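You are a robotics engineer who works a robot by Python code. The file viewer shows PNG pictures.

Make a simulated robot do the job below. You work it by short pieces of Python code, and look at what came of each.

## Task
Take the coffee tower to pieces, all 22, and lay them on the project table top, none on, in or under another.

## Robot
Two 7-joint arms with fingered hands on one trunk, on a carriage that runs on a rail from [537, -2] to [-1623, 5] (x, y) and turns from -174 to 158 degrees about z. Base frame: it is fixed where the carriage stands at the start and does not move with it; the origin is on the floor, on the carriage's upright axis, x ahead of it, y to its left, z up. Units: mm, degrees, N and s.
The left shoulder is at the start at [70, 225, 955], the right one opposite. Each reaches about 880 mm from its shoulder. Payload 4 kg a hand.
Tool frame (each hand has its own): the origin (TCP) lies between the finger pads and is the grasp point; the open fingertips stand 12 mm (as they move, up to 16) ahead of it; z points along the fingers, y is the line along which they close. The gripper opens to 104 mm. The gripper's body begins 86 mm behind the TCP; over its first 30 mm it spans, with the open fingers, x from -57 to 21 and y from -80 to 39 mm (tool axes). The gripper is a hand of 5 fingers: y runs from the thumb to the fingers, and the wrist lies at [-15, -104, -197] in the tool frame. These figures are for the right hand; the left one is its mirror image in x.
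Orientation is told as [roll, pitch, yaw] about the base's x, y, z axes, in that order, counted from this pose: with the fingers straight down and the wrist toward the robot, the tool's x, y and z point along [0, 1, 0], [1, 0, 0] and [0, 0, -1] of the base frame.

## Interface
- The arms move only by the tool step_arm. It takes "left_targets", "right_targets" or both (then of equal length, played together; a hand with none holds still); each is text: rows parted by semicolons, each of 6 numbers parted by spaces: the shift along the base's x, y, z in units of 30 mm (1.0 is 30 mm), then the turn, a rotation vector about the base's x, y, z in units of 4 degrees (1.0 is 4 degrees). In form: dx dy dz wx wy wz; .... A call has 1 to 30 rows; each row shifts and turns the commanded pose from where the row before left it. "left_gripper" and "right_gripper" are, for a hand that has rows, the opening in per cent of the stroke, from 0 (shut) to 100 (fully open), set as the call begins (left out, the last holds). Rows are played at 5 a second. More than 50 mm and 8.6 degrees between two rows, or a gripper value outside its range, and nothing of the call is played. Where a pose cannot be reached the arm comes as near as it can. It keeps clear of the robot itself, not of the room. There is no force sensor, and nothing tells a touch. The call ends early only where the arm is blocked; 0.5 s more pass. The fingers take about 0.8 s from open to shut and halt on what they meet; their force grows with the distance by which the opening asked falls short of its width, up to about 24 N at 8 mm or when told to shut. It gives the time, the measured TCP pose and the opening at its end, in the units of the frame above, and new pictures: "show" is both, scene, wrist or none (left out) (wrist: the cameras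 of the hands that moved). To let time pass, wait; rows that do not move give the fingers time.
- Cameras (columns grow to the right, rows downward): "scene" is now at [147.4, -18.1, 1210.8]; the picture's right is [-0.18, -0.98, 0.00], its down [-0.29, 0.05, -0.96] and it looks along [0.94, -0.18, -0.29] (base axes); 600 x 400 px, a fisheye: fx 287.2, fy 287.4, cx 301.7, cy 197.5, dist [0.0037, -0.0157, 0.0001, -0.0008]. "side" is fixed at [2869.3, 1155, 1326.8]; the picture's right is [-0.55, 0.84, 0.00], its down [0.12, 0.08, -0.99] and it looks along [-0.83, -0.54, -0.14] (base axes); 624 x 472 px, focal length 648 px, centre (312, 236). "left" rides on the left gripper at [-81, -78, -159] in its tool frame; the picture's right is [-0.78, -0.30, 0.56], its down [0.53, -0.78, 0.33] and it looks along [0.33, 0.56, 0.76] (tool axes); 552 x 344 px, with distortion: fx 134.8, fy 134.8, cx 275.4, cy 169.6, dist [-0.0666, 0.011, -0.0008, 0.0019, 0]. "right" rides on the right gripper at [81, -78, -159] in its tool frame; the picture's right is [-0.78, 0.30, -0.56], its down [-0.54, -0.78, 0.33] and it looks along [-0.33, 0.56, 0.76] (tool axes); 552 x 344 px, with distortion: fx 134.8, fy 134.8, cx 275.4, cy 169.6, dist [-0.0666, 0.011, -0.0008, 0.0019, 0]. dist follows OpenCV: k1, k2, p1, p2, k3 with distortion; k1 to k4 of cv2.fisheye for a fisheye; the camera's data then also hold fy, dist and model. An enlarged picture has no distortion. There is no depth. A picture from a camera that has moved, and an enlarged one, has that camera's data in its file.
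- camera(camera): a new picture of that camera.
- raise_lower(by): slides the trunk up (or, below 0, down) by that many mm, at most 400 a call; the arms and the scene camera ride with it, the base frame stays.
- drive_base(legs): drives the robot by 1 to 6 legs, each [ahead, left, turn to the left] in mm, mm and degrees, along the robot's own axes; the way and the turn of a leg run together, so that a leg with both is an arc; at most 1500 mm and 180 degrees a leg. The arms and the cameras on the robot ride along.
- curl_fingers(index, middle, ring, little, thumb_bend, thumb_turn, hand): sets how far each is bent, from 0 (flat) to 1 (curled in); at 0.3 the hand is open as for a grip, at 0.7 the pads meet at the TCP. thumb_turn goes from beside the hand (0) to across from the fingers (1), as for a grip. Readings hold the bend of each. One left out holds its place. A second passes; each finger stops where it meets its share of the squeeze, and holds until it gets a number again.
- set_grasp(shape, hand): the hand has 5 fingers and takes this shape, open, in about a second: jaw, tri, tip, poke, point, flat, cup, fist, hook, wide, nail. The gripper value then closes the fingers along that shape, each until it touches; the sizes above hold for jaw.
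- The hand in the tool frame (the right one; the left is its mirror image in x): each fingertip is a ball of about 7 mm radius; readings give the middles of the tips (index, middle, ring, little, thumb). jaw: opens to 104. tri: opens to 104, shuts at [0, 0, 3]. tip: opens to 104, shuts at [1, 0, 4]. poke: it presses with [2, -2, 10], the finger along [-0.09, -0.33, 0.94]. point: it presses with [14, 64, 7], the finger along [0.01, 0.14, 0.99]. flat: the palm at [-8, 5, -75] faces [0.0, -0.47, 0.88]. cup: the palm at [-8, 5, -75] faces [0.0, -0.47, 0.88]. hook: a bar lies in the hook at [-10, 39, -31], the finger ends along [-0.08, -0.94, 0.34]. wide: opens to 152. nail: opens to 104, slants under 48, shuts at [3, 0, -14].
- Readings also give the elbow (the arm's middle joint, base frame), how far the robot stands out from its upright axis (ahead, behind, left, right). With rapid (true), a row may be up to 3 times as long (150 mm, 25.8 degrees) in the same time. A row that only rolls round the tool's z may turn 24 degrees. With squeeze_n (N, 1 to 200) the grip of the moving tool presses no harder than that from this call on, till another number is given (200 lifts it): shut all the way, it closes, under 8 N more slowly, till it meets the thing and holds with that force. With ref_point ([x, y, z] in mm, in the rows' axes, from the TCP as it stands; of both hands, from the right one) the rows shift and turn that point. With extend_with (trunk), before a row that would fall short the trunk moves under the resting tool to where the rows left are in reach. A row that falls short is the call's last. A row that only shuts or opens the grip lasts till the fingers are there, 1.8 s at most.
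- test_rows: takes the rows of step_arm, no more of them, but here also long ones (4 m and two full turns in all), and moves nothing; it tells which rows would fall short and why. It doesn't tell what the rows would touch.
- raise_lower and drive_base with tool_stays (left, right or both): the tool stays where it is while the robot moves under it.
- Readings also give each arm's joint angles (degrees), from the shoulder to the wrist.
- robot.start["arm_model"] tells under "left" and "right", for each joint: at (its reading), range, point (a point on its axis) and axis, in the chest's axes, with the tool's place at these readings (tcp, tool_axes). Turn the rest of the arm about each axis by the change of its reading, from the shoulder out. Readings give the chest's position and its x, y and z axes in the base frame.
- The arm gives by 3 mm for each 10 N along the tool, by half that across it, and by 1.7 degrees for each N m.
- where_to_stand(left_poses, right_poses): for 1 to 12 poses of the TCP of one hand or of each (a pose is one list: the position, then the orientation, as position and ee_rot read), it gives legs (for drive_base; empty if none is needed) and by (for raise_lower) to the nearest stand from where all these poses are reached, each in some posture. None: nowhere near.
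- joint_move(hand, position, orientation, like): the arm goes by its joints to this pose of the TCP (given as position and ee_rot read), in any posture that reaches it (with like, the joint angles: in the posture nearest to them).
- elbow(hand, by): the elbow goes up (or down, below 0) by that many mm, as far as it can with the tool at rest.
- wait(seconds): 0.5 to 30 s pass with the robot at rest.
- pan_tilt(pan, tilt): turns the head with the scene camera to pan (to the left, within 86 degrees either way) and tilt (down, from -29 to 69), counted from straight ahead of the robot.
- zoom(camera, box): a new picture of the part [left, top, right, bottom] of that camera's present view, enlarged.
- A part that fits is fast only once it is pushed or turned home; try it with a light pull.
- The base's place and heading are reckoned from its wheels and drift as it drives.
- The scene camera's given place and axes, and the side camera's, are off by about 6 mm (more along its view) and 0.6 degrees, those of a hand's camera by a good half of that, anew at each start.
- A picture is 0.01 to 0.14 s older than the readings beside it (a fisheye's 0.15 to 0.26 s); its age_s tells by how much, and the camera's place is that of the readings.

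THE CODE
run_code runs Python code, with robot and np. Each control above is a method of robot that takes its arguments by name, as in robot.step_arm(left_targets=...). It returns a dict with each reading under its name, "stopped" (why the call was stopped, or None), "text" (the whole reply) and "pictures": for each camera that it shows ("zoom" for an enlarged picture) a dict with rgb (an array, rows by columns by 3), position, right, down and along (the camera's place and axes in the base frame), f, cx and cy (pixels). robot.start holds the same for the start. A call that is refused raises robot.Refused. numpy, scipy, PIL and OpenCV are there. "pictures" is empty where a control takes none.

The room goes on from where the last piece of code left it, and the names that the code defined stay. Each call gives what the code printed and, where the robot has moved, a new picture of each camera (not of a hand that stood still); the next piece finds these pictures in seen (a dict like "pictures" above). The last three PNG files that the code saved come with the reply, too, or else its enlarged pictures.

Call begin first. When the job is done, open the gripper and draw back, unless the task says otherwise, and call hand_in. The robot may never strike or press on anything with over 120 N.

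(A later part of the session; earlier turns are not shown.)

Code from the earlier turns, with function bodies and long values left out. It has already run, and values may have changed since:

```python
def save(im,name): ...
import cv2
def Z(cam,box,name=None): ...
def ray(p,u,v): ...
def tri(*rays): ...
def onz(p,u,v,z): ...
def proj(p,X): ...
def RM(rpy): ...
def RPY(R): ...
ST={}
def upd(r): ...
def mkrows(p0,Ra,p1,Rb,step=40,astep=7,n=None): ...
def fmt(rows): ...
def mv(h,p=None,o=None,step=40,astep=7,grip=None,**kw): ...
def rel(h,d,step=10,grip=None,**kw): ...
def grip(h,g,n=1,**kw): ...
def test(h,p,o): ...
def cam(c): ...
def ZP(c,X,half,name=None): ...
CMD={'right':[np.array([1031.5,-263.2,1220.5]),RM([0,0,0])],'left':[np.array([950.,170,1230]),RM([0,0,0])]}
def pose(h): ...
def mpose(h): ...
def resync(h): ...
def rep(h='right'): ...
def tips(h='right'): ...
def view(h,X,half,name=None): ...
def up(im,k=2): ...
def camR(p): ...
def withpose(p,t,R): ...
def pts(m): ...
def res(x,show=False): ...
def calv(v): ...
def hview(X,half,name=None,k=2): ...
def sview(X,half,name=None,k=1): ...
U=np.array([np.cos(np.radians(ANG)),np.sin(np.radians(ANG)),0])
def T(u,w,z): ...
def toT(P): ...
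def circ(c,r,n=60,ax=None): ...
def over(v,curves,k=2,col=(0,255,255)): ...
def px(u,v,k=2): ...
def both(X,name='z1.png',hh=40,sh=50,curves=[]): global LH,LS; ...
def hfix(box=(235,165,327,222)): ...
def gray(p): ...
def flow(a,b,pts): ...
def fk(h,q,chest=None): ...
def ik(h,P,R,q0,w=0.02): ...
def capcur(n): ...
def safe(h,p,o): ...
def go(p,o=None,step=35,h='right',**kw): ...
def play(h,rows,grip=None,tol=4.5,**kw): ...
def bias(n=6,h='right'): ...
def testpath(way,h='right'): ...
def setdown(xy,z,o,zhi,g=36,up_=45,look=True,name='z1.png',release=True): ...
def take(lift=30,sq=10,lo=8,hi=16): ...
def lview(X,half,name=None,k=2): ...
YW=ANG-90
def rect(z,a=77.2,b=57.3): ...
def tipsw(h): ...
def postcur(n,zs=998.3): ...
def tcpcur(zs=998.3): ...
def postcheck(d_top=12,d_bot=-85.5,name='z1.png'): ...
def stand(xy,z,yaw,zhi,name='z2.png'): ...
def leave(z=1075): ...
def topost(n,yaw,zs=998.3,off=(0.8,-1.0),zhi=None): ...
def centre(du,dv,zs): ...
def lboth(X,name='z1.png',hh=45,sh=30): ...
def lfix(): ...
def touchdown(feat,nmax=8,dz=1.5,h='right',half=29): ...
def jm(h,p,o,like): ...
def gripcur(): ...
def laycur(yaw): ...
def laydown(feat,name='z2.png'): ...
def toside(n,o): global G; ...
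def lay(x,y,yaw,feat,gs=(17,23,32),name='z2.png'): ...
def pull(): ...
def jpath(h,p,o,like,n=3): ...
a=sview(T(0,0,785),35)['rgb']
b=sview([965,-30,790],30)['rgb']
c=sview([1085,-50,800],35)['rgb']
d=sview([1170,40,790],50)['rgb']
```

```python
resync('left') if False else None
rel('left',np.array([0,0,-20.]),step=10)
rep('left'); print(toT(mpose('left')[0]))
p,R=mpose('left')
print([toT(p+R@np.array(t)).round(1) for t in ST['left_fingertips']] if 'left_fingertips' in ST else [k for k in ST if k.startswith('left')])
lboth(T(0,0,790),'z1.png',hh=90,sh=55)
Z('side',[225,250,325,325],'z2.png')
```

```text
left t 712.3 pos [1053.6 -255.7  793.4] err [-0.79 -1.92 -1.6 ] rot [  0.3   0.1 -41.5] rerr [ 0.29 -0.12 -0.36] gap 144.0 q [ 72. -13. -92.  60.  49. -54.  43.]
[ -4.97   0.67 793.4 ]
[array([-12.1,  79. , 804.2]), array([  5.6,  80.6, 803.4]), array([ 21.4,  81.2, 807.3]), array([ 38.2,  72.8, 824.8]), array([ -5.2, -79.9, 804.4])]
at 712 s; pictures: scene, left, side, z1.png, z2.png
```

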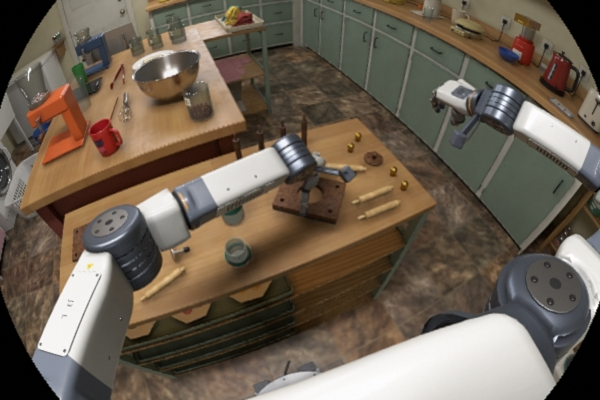

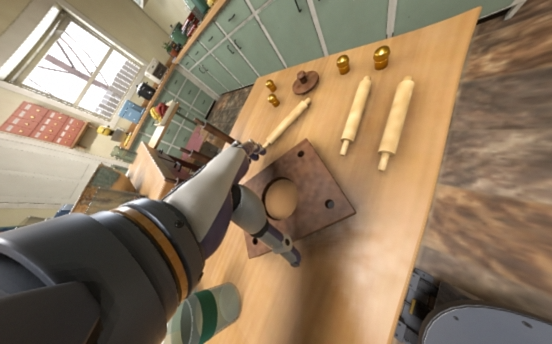

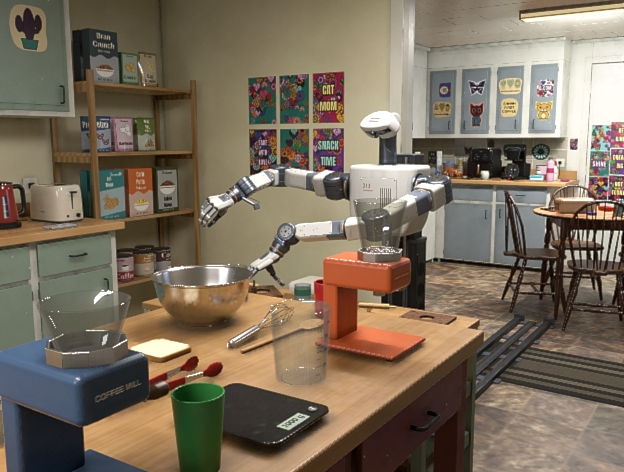

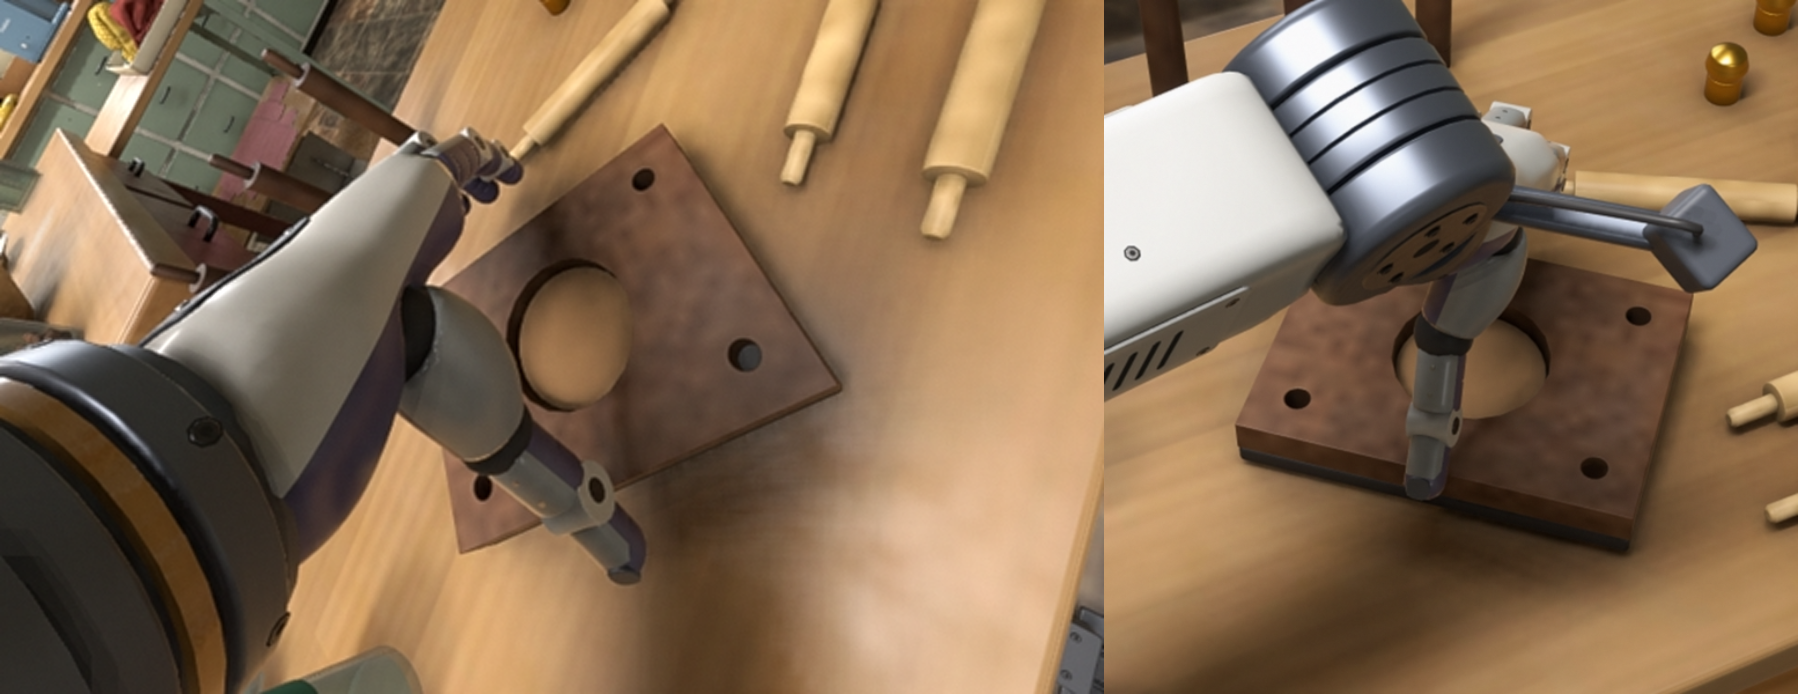

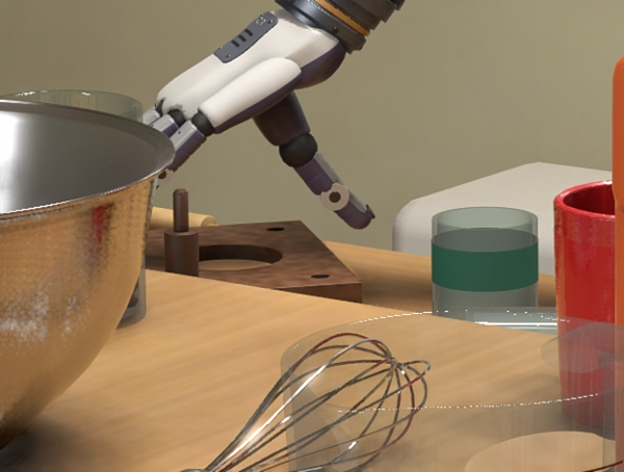

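```python
def tipsT(h='left'):
    p,R=mpose(h); return np.array([toT(p+R@np.array(t)) for t in ST[h+'_fingertips']]).round(1)
rel('left',np.array([0,0,-12.5])+1.5*np.append(U[:2],0),step=7)
grip('left',87,2,squeeze_n=20); print(ST['left_finger_gap'],tipsT())
grip('left',73,3,squeeze_n=20); print(ST['left_finger_gap'],tipsT())
rep('left')
lboth(T(0,0,790),'z1.png',hh=90,sh=45)
Z('side',[225,250,325,325],'z2.png')
```

```text
132.1 [[ -8.8  72.6 788.5]
 [  7.7  72.7 785.5]
 [ 24.   73.7 791.2]
 [ 39.6  68.5 811.9]
 [ -2.1 -74.6 789.5]]
114.8 [[ -8.1  66.6 783.9]
 [  9.5  67.  782. ]
 [ 25.5  67.  786.4]
 [ 40.9  56.8 801.5]
 [ -1.1 -66.4 786.4]]
left t 715.7 pos [1056.  -253.   783.2] err [ 0.62 -0.35  0.7 ] rot [  0.2  -0.1 -41.5] rerr [ 0.08 -0.21 -0.36] gap 114.8 q [ 71. -13. -92.  60.  48. -53.  43.]
at 716 s; pictures: scene, left, side, z1.png, z2.png
```

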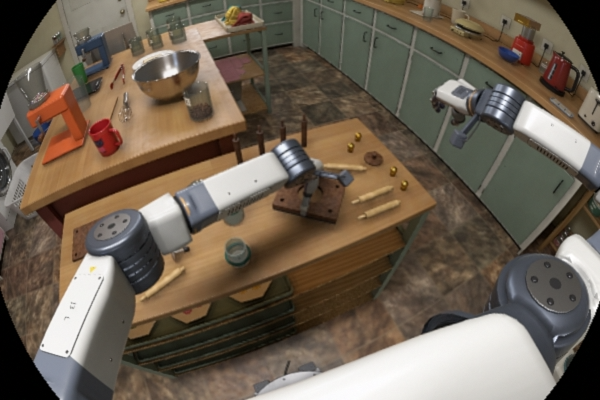

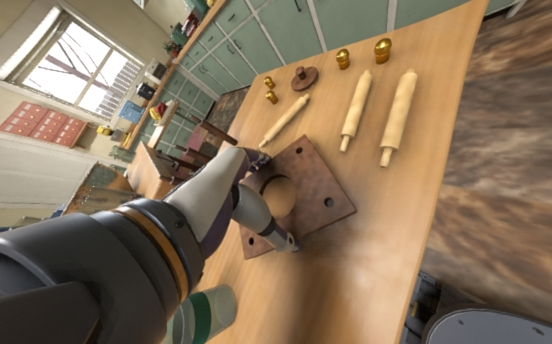

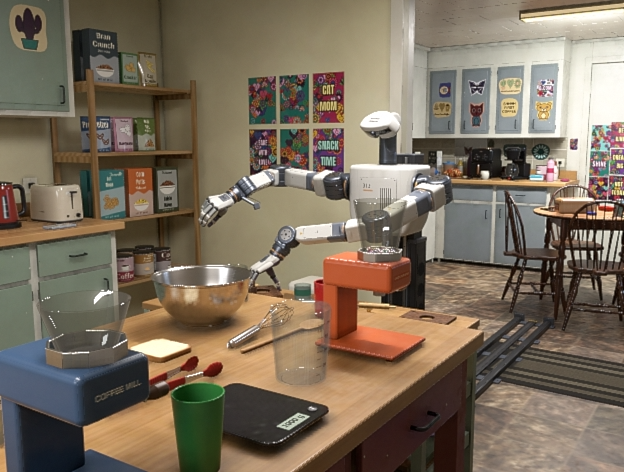

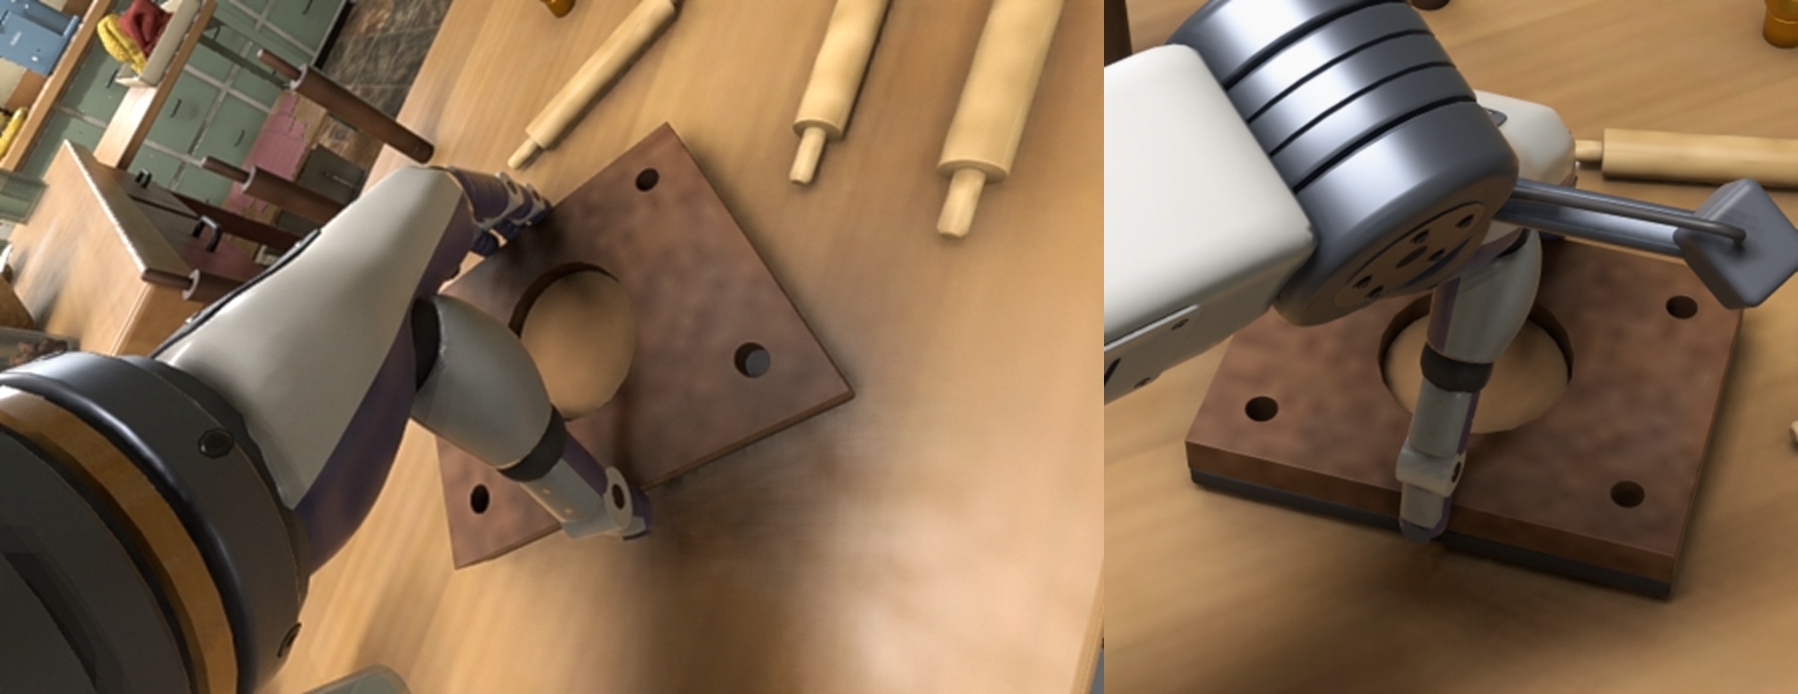

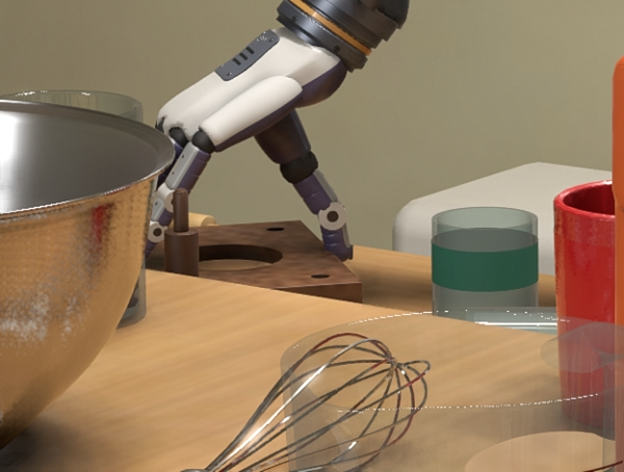

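```python
rel('left',np.array([0,0,10.]),step=4)
rep('left'); print(tipsT())
lboth(T(0,0,790),'z1.png',hh=90,sh=45)
Z('side',[225,250,325,325],'z2.png')
```

```text
left t 716.8 pos [1053.7 -254.7  795.7] err [-1.68 -2.05  3.2 ] rot [  0.3  -0.3 -41.5] rerr [ 0.03 -0.42 -0.36] gap 108.7 q [ 72. -13. -92.  60.  48. -54.  43.]
[[-10.1  56.5 792.9]
 [  6.8  60.6 793.9]
 [ 23.4  65.4 798.7]
 [ 38.1  56.2 814.3]
 [ -3.5 -56.8 795.3]]
at 717 s; pictures: scene, left, side, z1.png, z2.png
```

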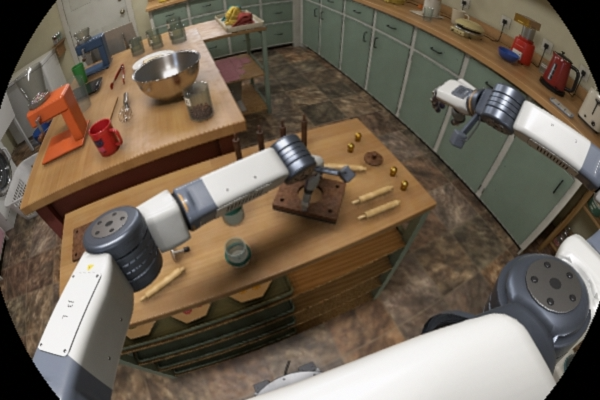

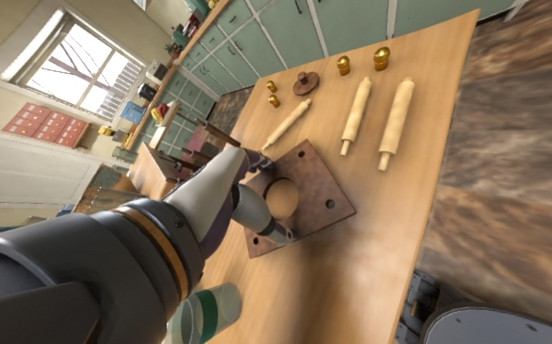

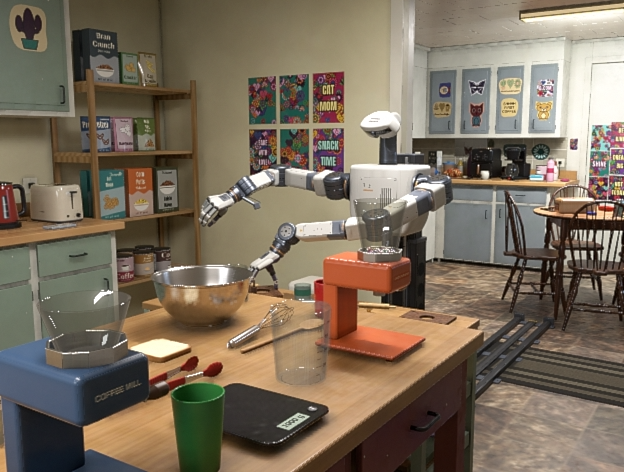

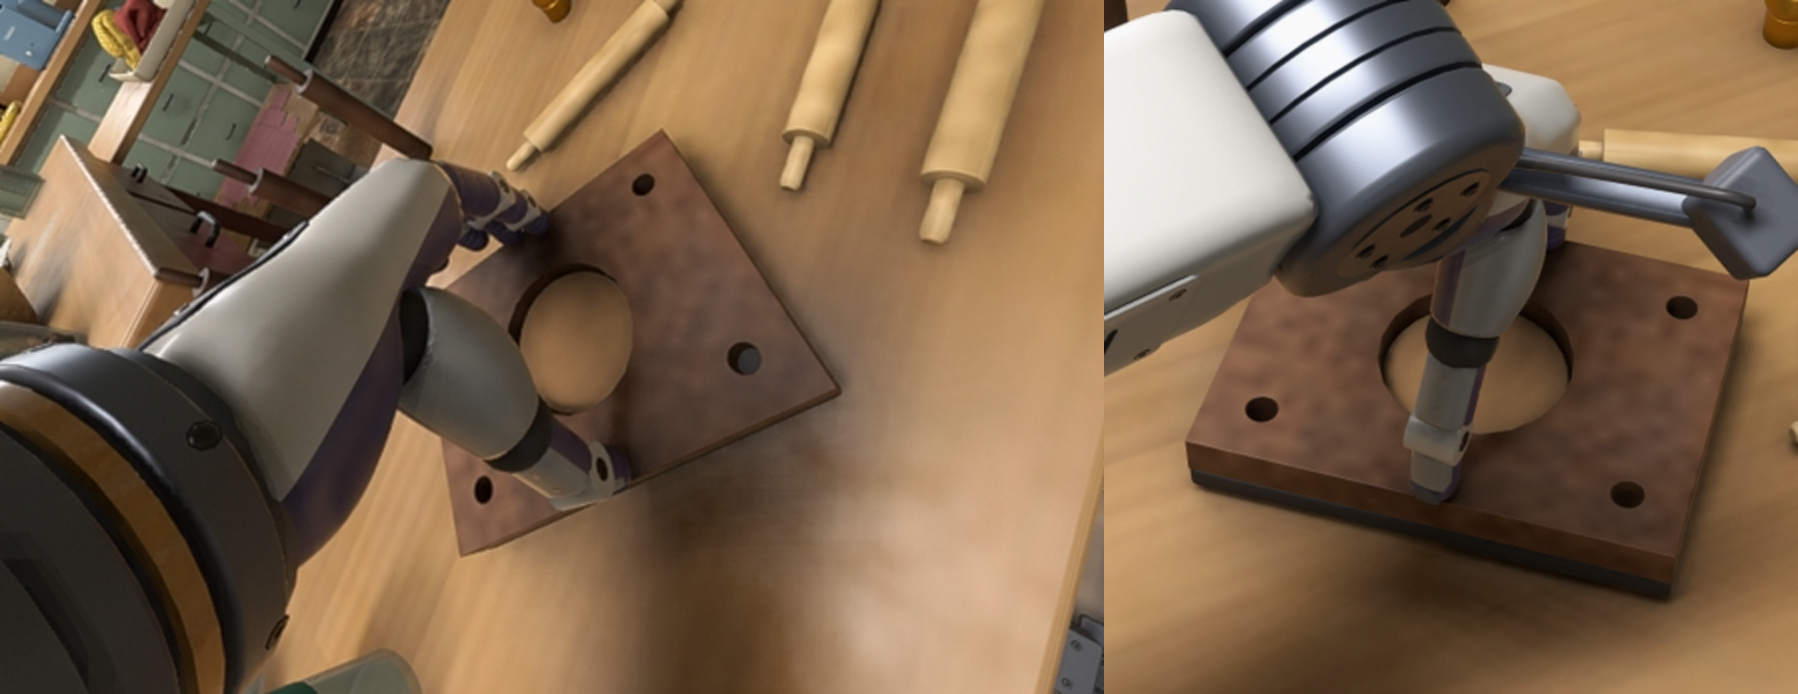

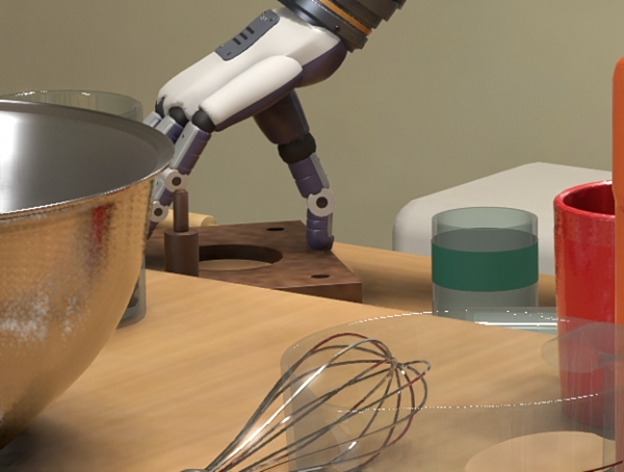

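```python
rel('left',np.array([0,0,6.]),step=6)
grip('left',95,3)
rep('left')
rel('left',np.array([0,0,-21.]),step=7)
rep('left'); print(tipsT())
grip('left',87,2,squeeze_n=30); print(ST['left_finger_gap'],tipsT())
grip('left',73,3,squeeze_n=30); print(ST['left_finger_gap'],tipsT())
rep('left')
lboth(T(0,0,790),'z1.png',hh=90,sh=45)
Z('side',[225,250,325,325],'z2.png')
```

```text
left t 718.7 pos [1053.8 -254.2  796.8] err [-1.58 -1.55 -1.7 ] rot [  0.3   0.1 -41.4] rerr [ 0.29 -0.12 -0.26] gap 144.2 q [ 72. -13. -92.  61.  49. -54.  42.]
left t 719.7 pos [1055.1 -253.6  776.1] err [-0.28 -0.95 -1.4 ] rot [  0.2   0.1 -41.3] rerr [ 0.22 -0.06 -0.16] gap 144.2 q [ 70. -14. -92.  58.  48. -52.  42.]
[[ -9.2  80.  787. ]
 [  8.4  79.6 785.6]
 [ 25.1  80.6 789.8]
 [ 42.7  75.7 809.7]
 [ -1.7 -79.7 787.5]]
132.1 [[ -9.   73.7 782.1]
 [  7.9  73.6 781.2]
 [ 24.9  73.5 784.2]
 [ 39.6  69.2 805.5]
 [ -1.6 -72.5 783.6]]
125.7 [[ -9.8  66.3 780. ]
 [  7.3  67.2 780.3]
 [ 26.1  67.4 781. ]
 [ 40.   62.8 800.7]
 [ -2.3 -68.1 779.6]]
left t 722.3 pos [1054.6 -253.2  776.6] err [-0.78 -0.55 -0.9 ] rot [  0.3  -0.1 -41.7] rerr [ 0.16 -0.27 -0.56] gap 125.7 q [ 70. -13. -92.  59.  48. -52.  42.]
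at 722 s; pictures: scene, left, side, z1.png, z2.png
```

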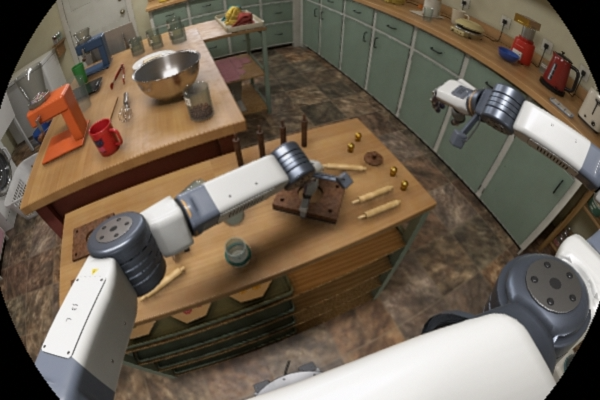

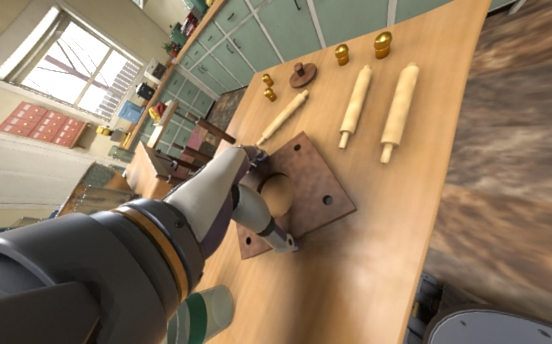

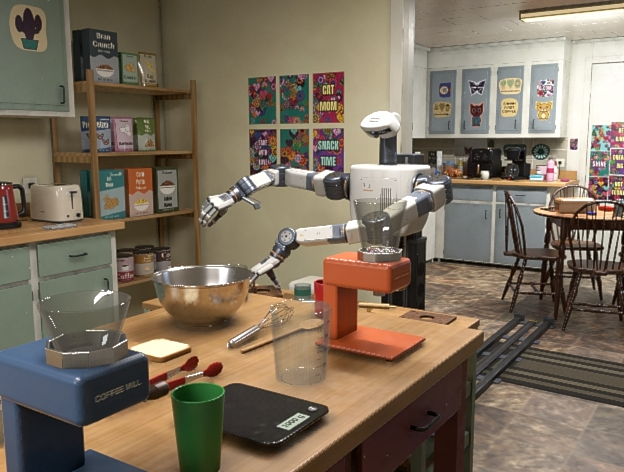

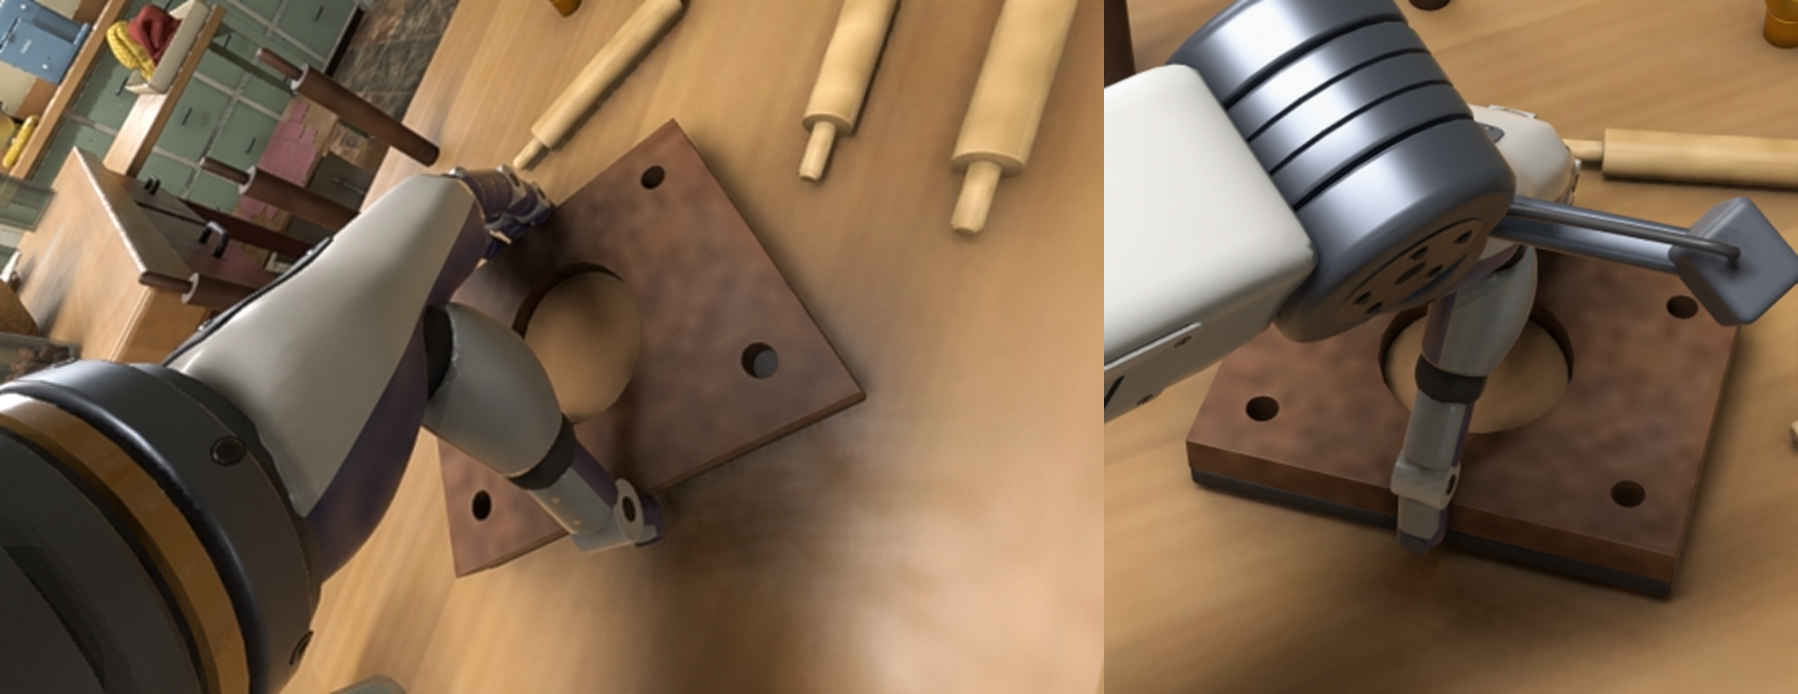

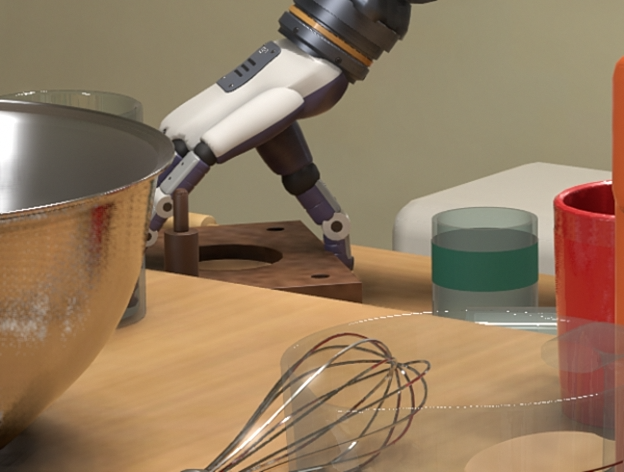

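```python
ims=[sview(T(0,0,780),45)['rgb']]
for i in range(3):
    rel('left',np.array([0,0,3.]),step=3)
    print(mpose('left')[0]-CMD['left'][0],ST['left_finger_gap'],tipsT()[[0,1,2,4]].tolist())
    ims.append(sview(T(0,0,780),45)['rgb'])
save(np.vstack([np.hstack(ims[:2]),np.hstack(ims[2:])]),'z1.png')
Z('side',[225,250,325,325],'z2.png')
```

```text
[ 0.92  0.35 -3.3 ] 125.6 [[-7.5, 66.4, 780.3], [10.1, 67.3, 779.5], [26.2, 67.7, 781.1], [-0.5, -67.4, 780.4]]
left t 723.4 pos [1055. -252.  778.] err [-0.38  0.65 -5.5 ] rot [  0.3   0.3 -41.7] rerr [ 0.42  0.03 -0.56] gap 124.4 q [ 70. -13. -92.  59.  48. -53.  42.]
Traceback (most recent call last):
  File "code99", line 3, in <module>
    rel('left',np.array([0,0,3.]),step=3)
    ~~~^^^^^^^^^^^^^^^^^^^^^^^^^^^^^^^^^^
  File "code6", line 28, in rel
    return play(h,mkrows(np.zeros(3),np.eye(3),d,np.eye(3),step),grip,**kw)
  File "code24", line 14, in play
    rep(h); raise RuntimeError('move not as planned: %s'%r['stopped'])
            ^^^^^^^^^^^^^^^^^^^^^^^^^^^^^^^^^^^^^^^^^^^^^^^^^^^^^^^^^^
RuntimeError: move not as planned: None
at 723 s; pictures: scene, side, 1174_zoom.png, 1177_zoom.png
```

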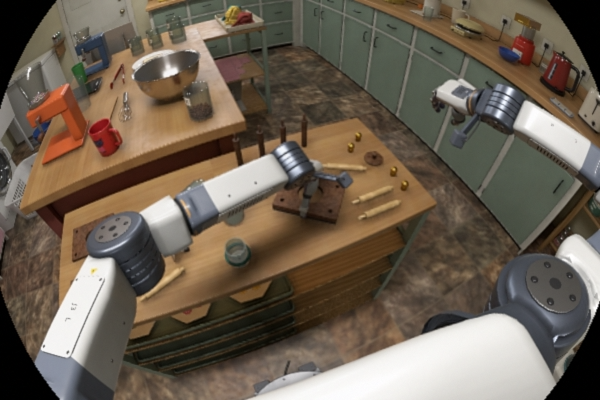

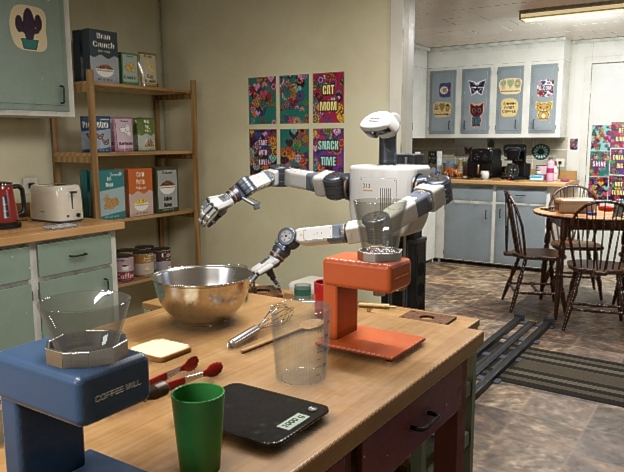

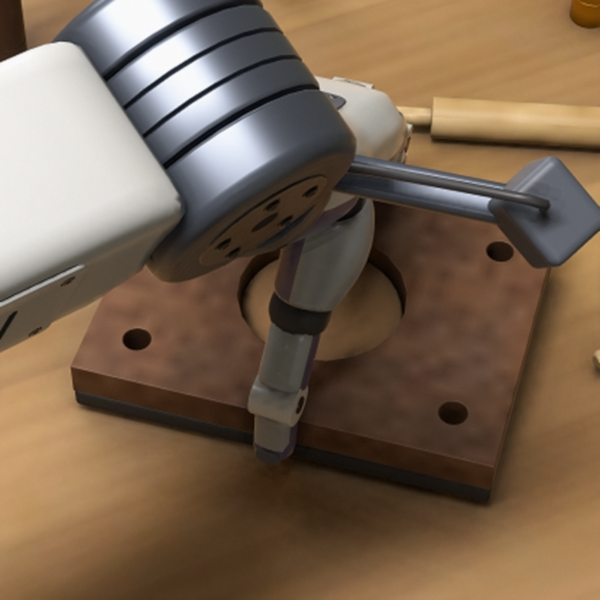

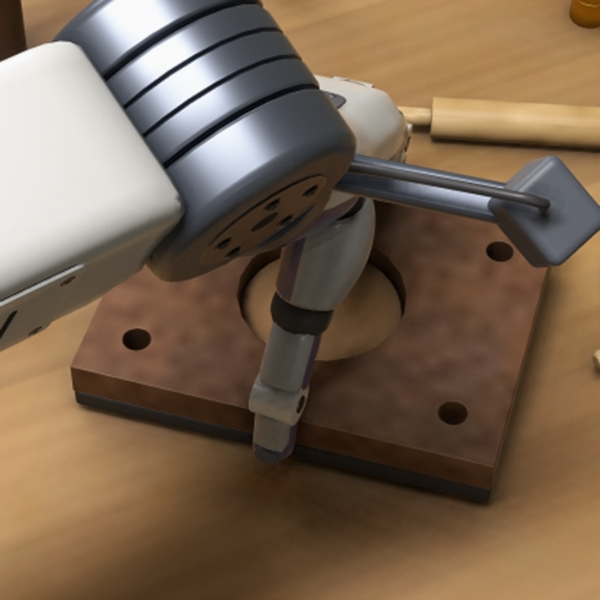

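```python
ims=[]
for i in range(4):
    rel('left',np.array([0,0,2.]),step=2,tol=14)
    e=mpose('left')[0]-CMD['left'][0]
    print(e,ST['left_finger_gap'],tipsT()[[0,1,2,4]].tolist())
    ims.append(sview(T(0,0,780),45)['rgb'])
    if tipsT()[[0,1,4],2].max()>786 and ST['left_finger_gap']<121: break
while len(ims)<4: ims.append(ims[-1]*0)
save(np.vstack([np.hstack(ims[:2]),np.hstack(ims[2:])]),'z1.png')
Z('side',[225,250,325,325],'z2.png')
```

```text
[-0.18  0.55 -7.  ] 124.2 [[-7.4, 66.6, 780.6], [9.9, 66.3, 780.6], [27.1, 66.0, 782.6], [-1.2, -68.0, 782.0]]
[ 0.12 -2.05 -8.2 ] 122.5 [[-8.2, 68.3, 781.2], [8.4, 68.2, 781.3], [25.0, 67.8, 782.6], [-3.7, -66.5, 782.8]]
[ 1.02 -1.55 -5.2 ] 121.8 [[-7.2, 67.0, 785.4], [8.8, 68.0, 786.1], [24.4, 66.7, 786.8], [-2.1, -65.9, 787.7]]
[-2.08 -1.05  5.4 ] 107.6 [[-9.5, 49.1, 793.3], [7.7, 57.9, 796.6], [23.4, 59.5, 797.8], [-1.0, -48.5, 795.0]]
at 726 s; pictures: scene, left, side, z1.png, z2.png
```

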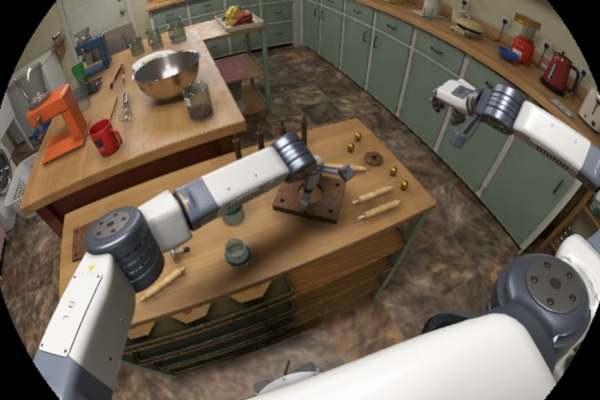

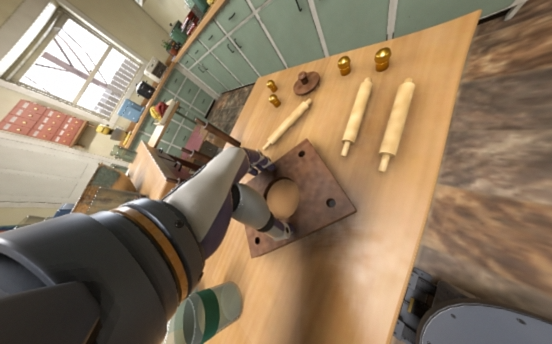

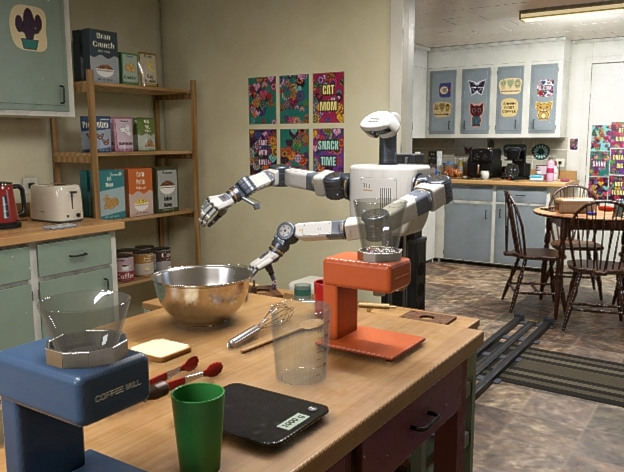

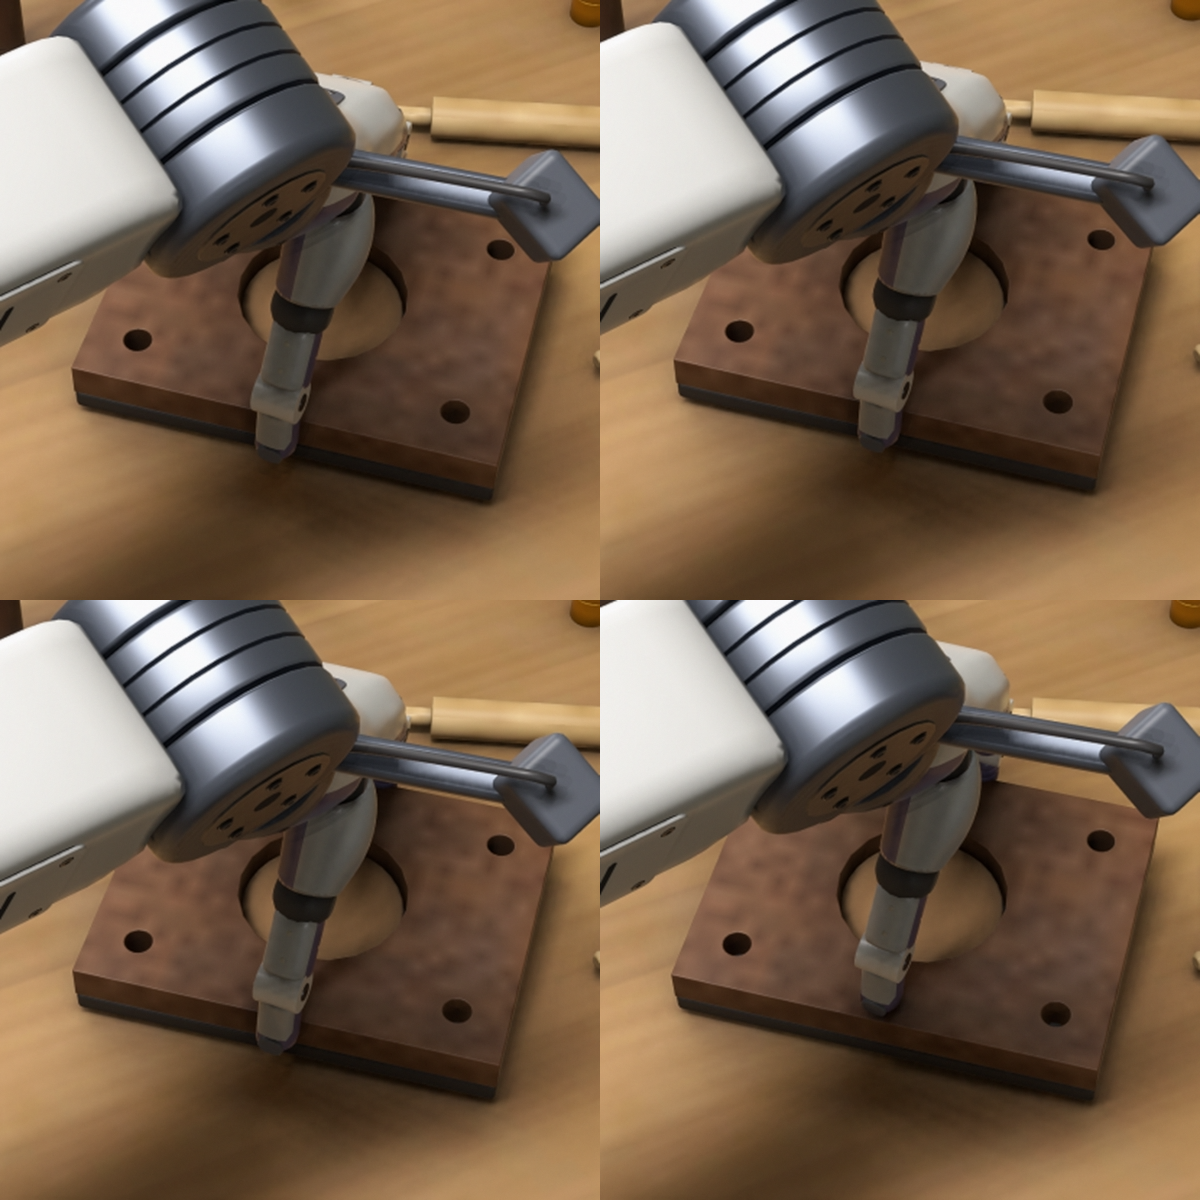

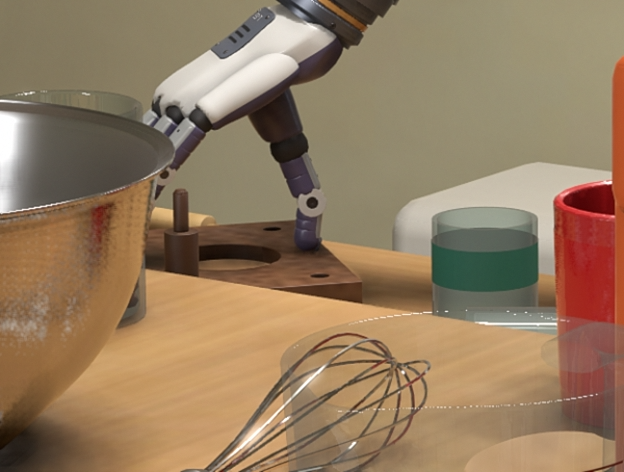

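```python
rel('left',np.array([0,0,14.]),step=7,tol=8)
grip('left',80,1)
rel('left',np.array([0,0,60.]),step=20)
rep('left')
# close looks with the left camera
lview(T(0,0,782),45,'z1.png')
lview([965,-30,790],45,'z2.png')
print(robot.camera(camera='left')['pictures']['left']['position'])
```

```text
left t 728.6 pos [1054.9 -252.3  865.1] err [-0.48  0.35 -0.4 ] rot [  0.2   0.1 -41.1] rerr [ 0.22 -0.06  0.04] gap 122.4 q [ 77. -12. -87.  66.  52. -61.  42.]
[ 940.9 -263.  1023.7]
at 729 s; pictures: scene, left, side, z1.png, z2.png
```

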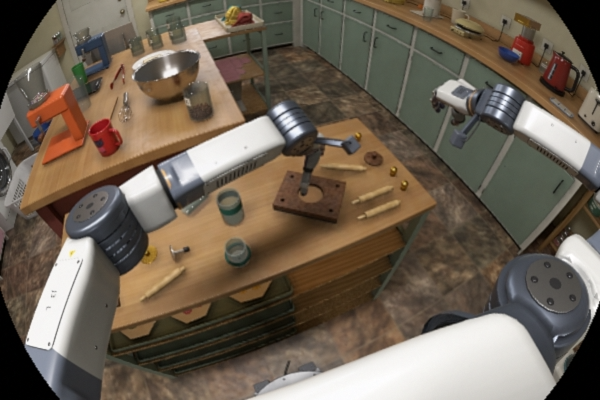

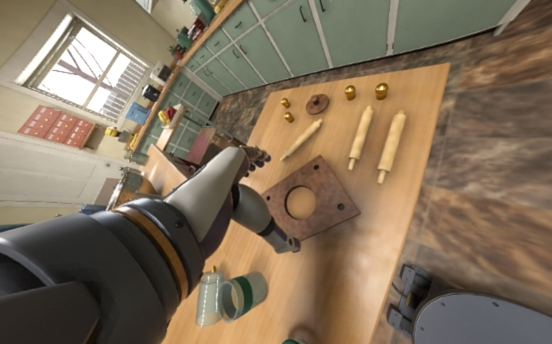

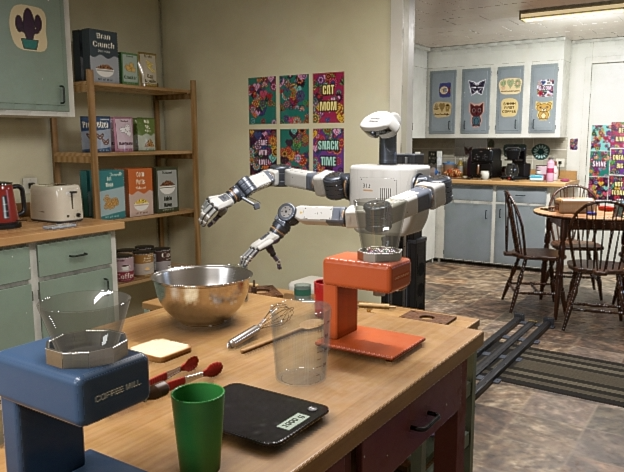

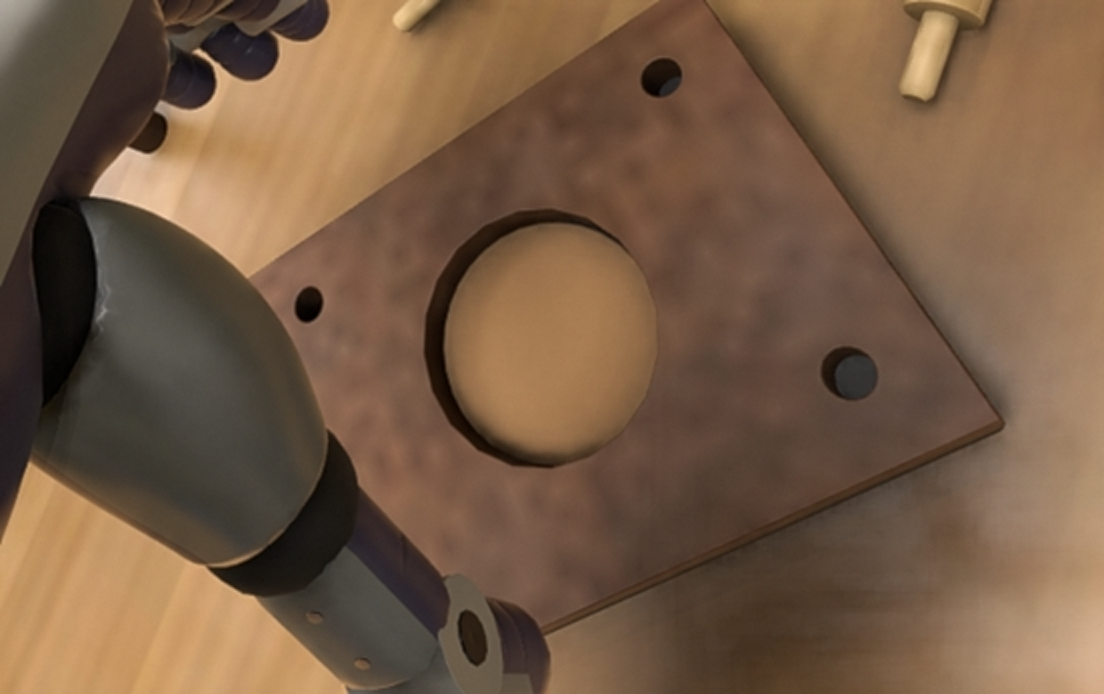

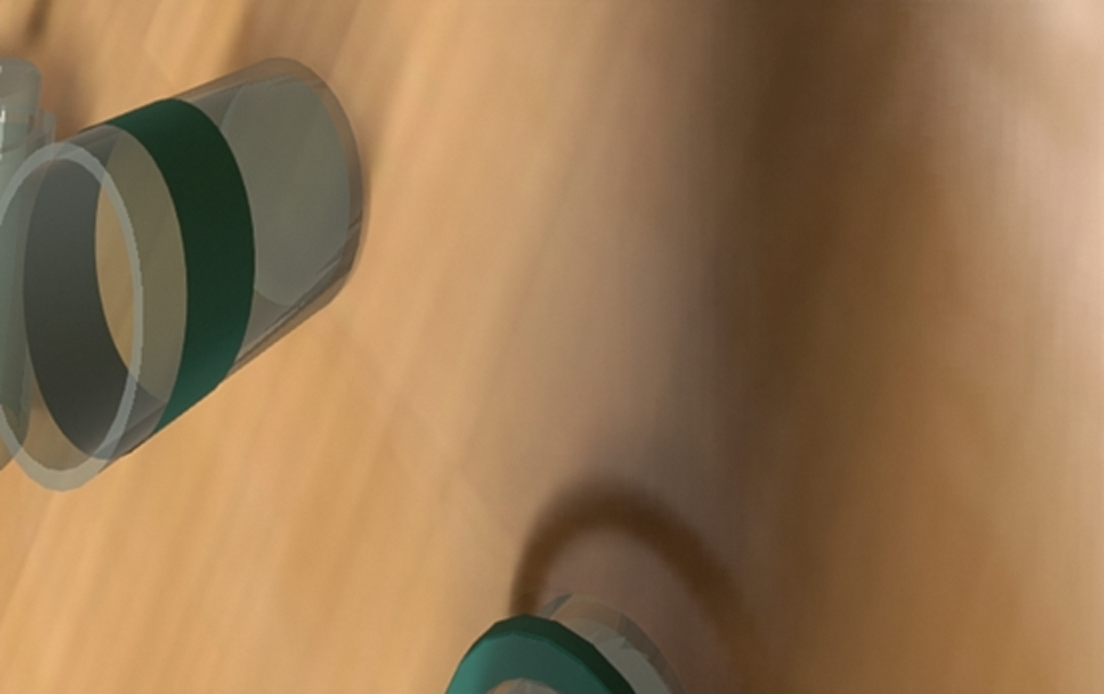

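```python
import os,glob
print(os.getcwd())
fs=sorted(glob.glob('*.png'),key=os.path.getmtime); print(len(fs)); print(fs[:120])
```

```text
/workdir/runs/start0
6
['z3.png', 's4.png', 's2.png', 's3.png', 'z1.png', 'z2.png']
at 729 s; pictures: none, as the robot has not moved
```

```python
L=[]
for k,v in list(globals().items()):
    if isinstance(v,dict) and 'rgb' in v: L.append((k,v['rgb']))
    elif isinstance(v,np.ndarray) and v.ndim==3 and v.shape[2]==3 and v.dtype==np.uint8: L.append((k,v))
print([(k,v.shape) for k,v in L])
tiles=[]
for k,v in L:
    t=cv2.resize(v,(300,220)).copy(); cv2.putText(t,k,(5,20),0,0.7,(255,255,0),2); tiles.append(t)
while len(tiles)%6: tiles.append(tiles[0]*0)
save(np.vstack([np.hstack(tiles[i:i+6]) for i in range(0,len(tiles),6)]),'z1.png')
```

```text
[('a', (600, 600, 3)), ('b', (600, 600, 3)), ('S0', (400, 600, 3)), ('zl0', (600, 600, 3)), ('zr0', (600, 600, 3)), ('S1', (400, 600, 3)), ('zl1', (600, 600, 3)), ('zr1', (600, 600, 3)), ('zt1', (600, 600, 3)), ('A', (472, 624, 3)), ('p1', (347, 552, 3)), ('v', (347, 552, 3)), ('sc', (600, 600, 3)), ('sd', (472, 624, 3)), ('s', (600, 600, 3)), ('LH', (347, 552, 3)), ('LS', (600, 600, 3)), ('f0', (347, 552, 3)), ('F0', (600, 600, 3)), ('F1', (600, 600, 3)), ('s_', (600, 600, 3)), ('d', (600, 600, 3)), ('c', (600, 600, 3))]
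at 729 s; pictures: z1.png
```

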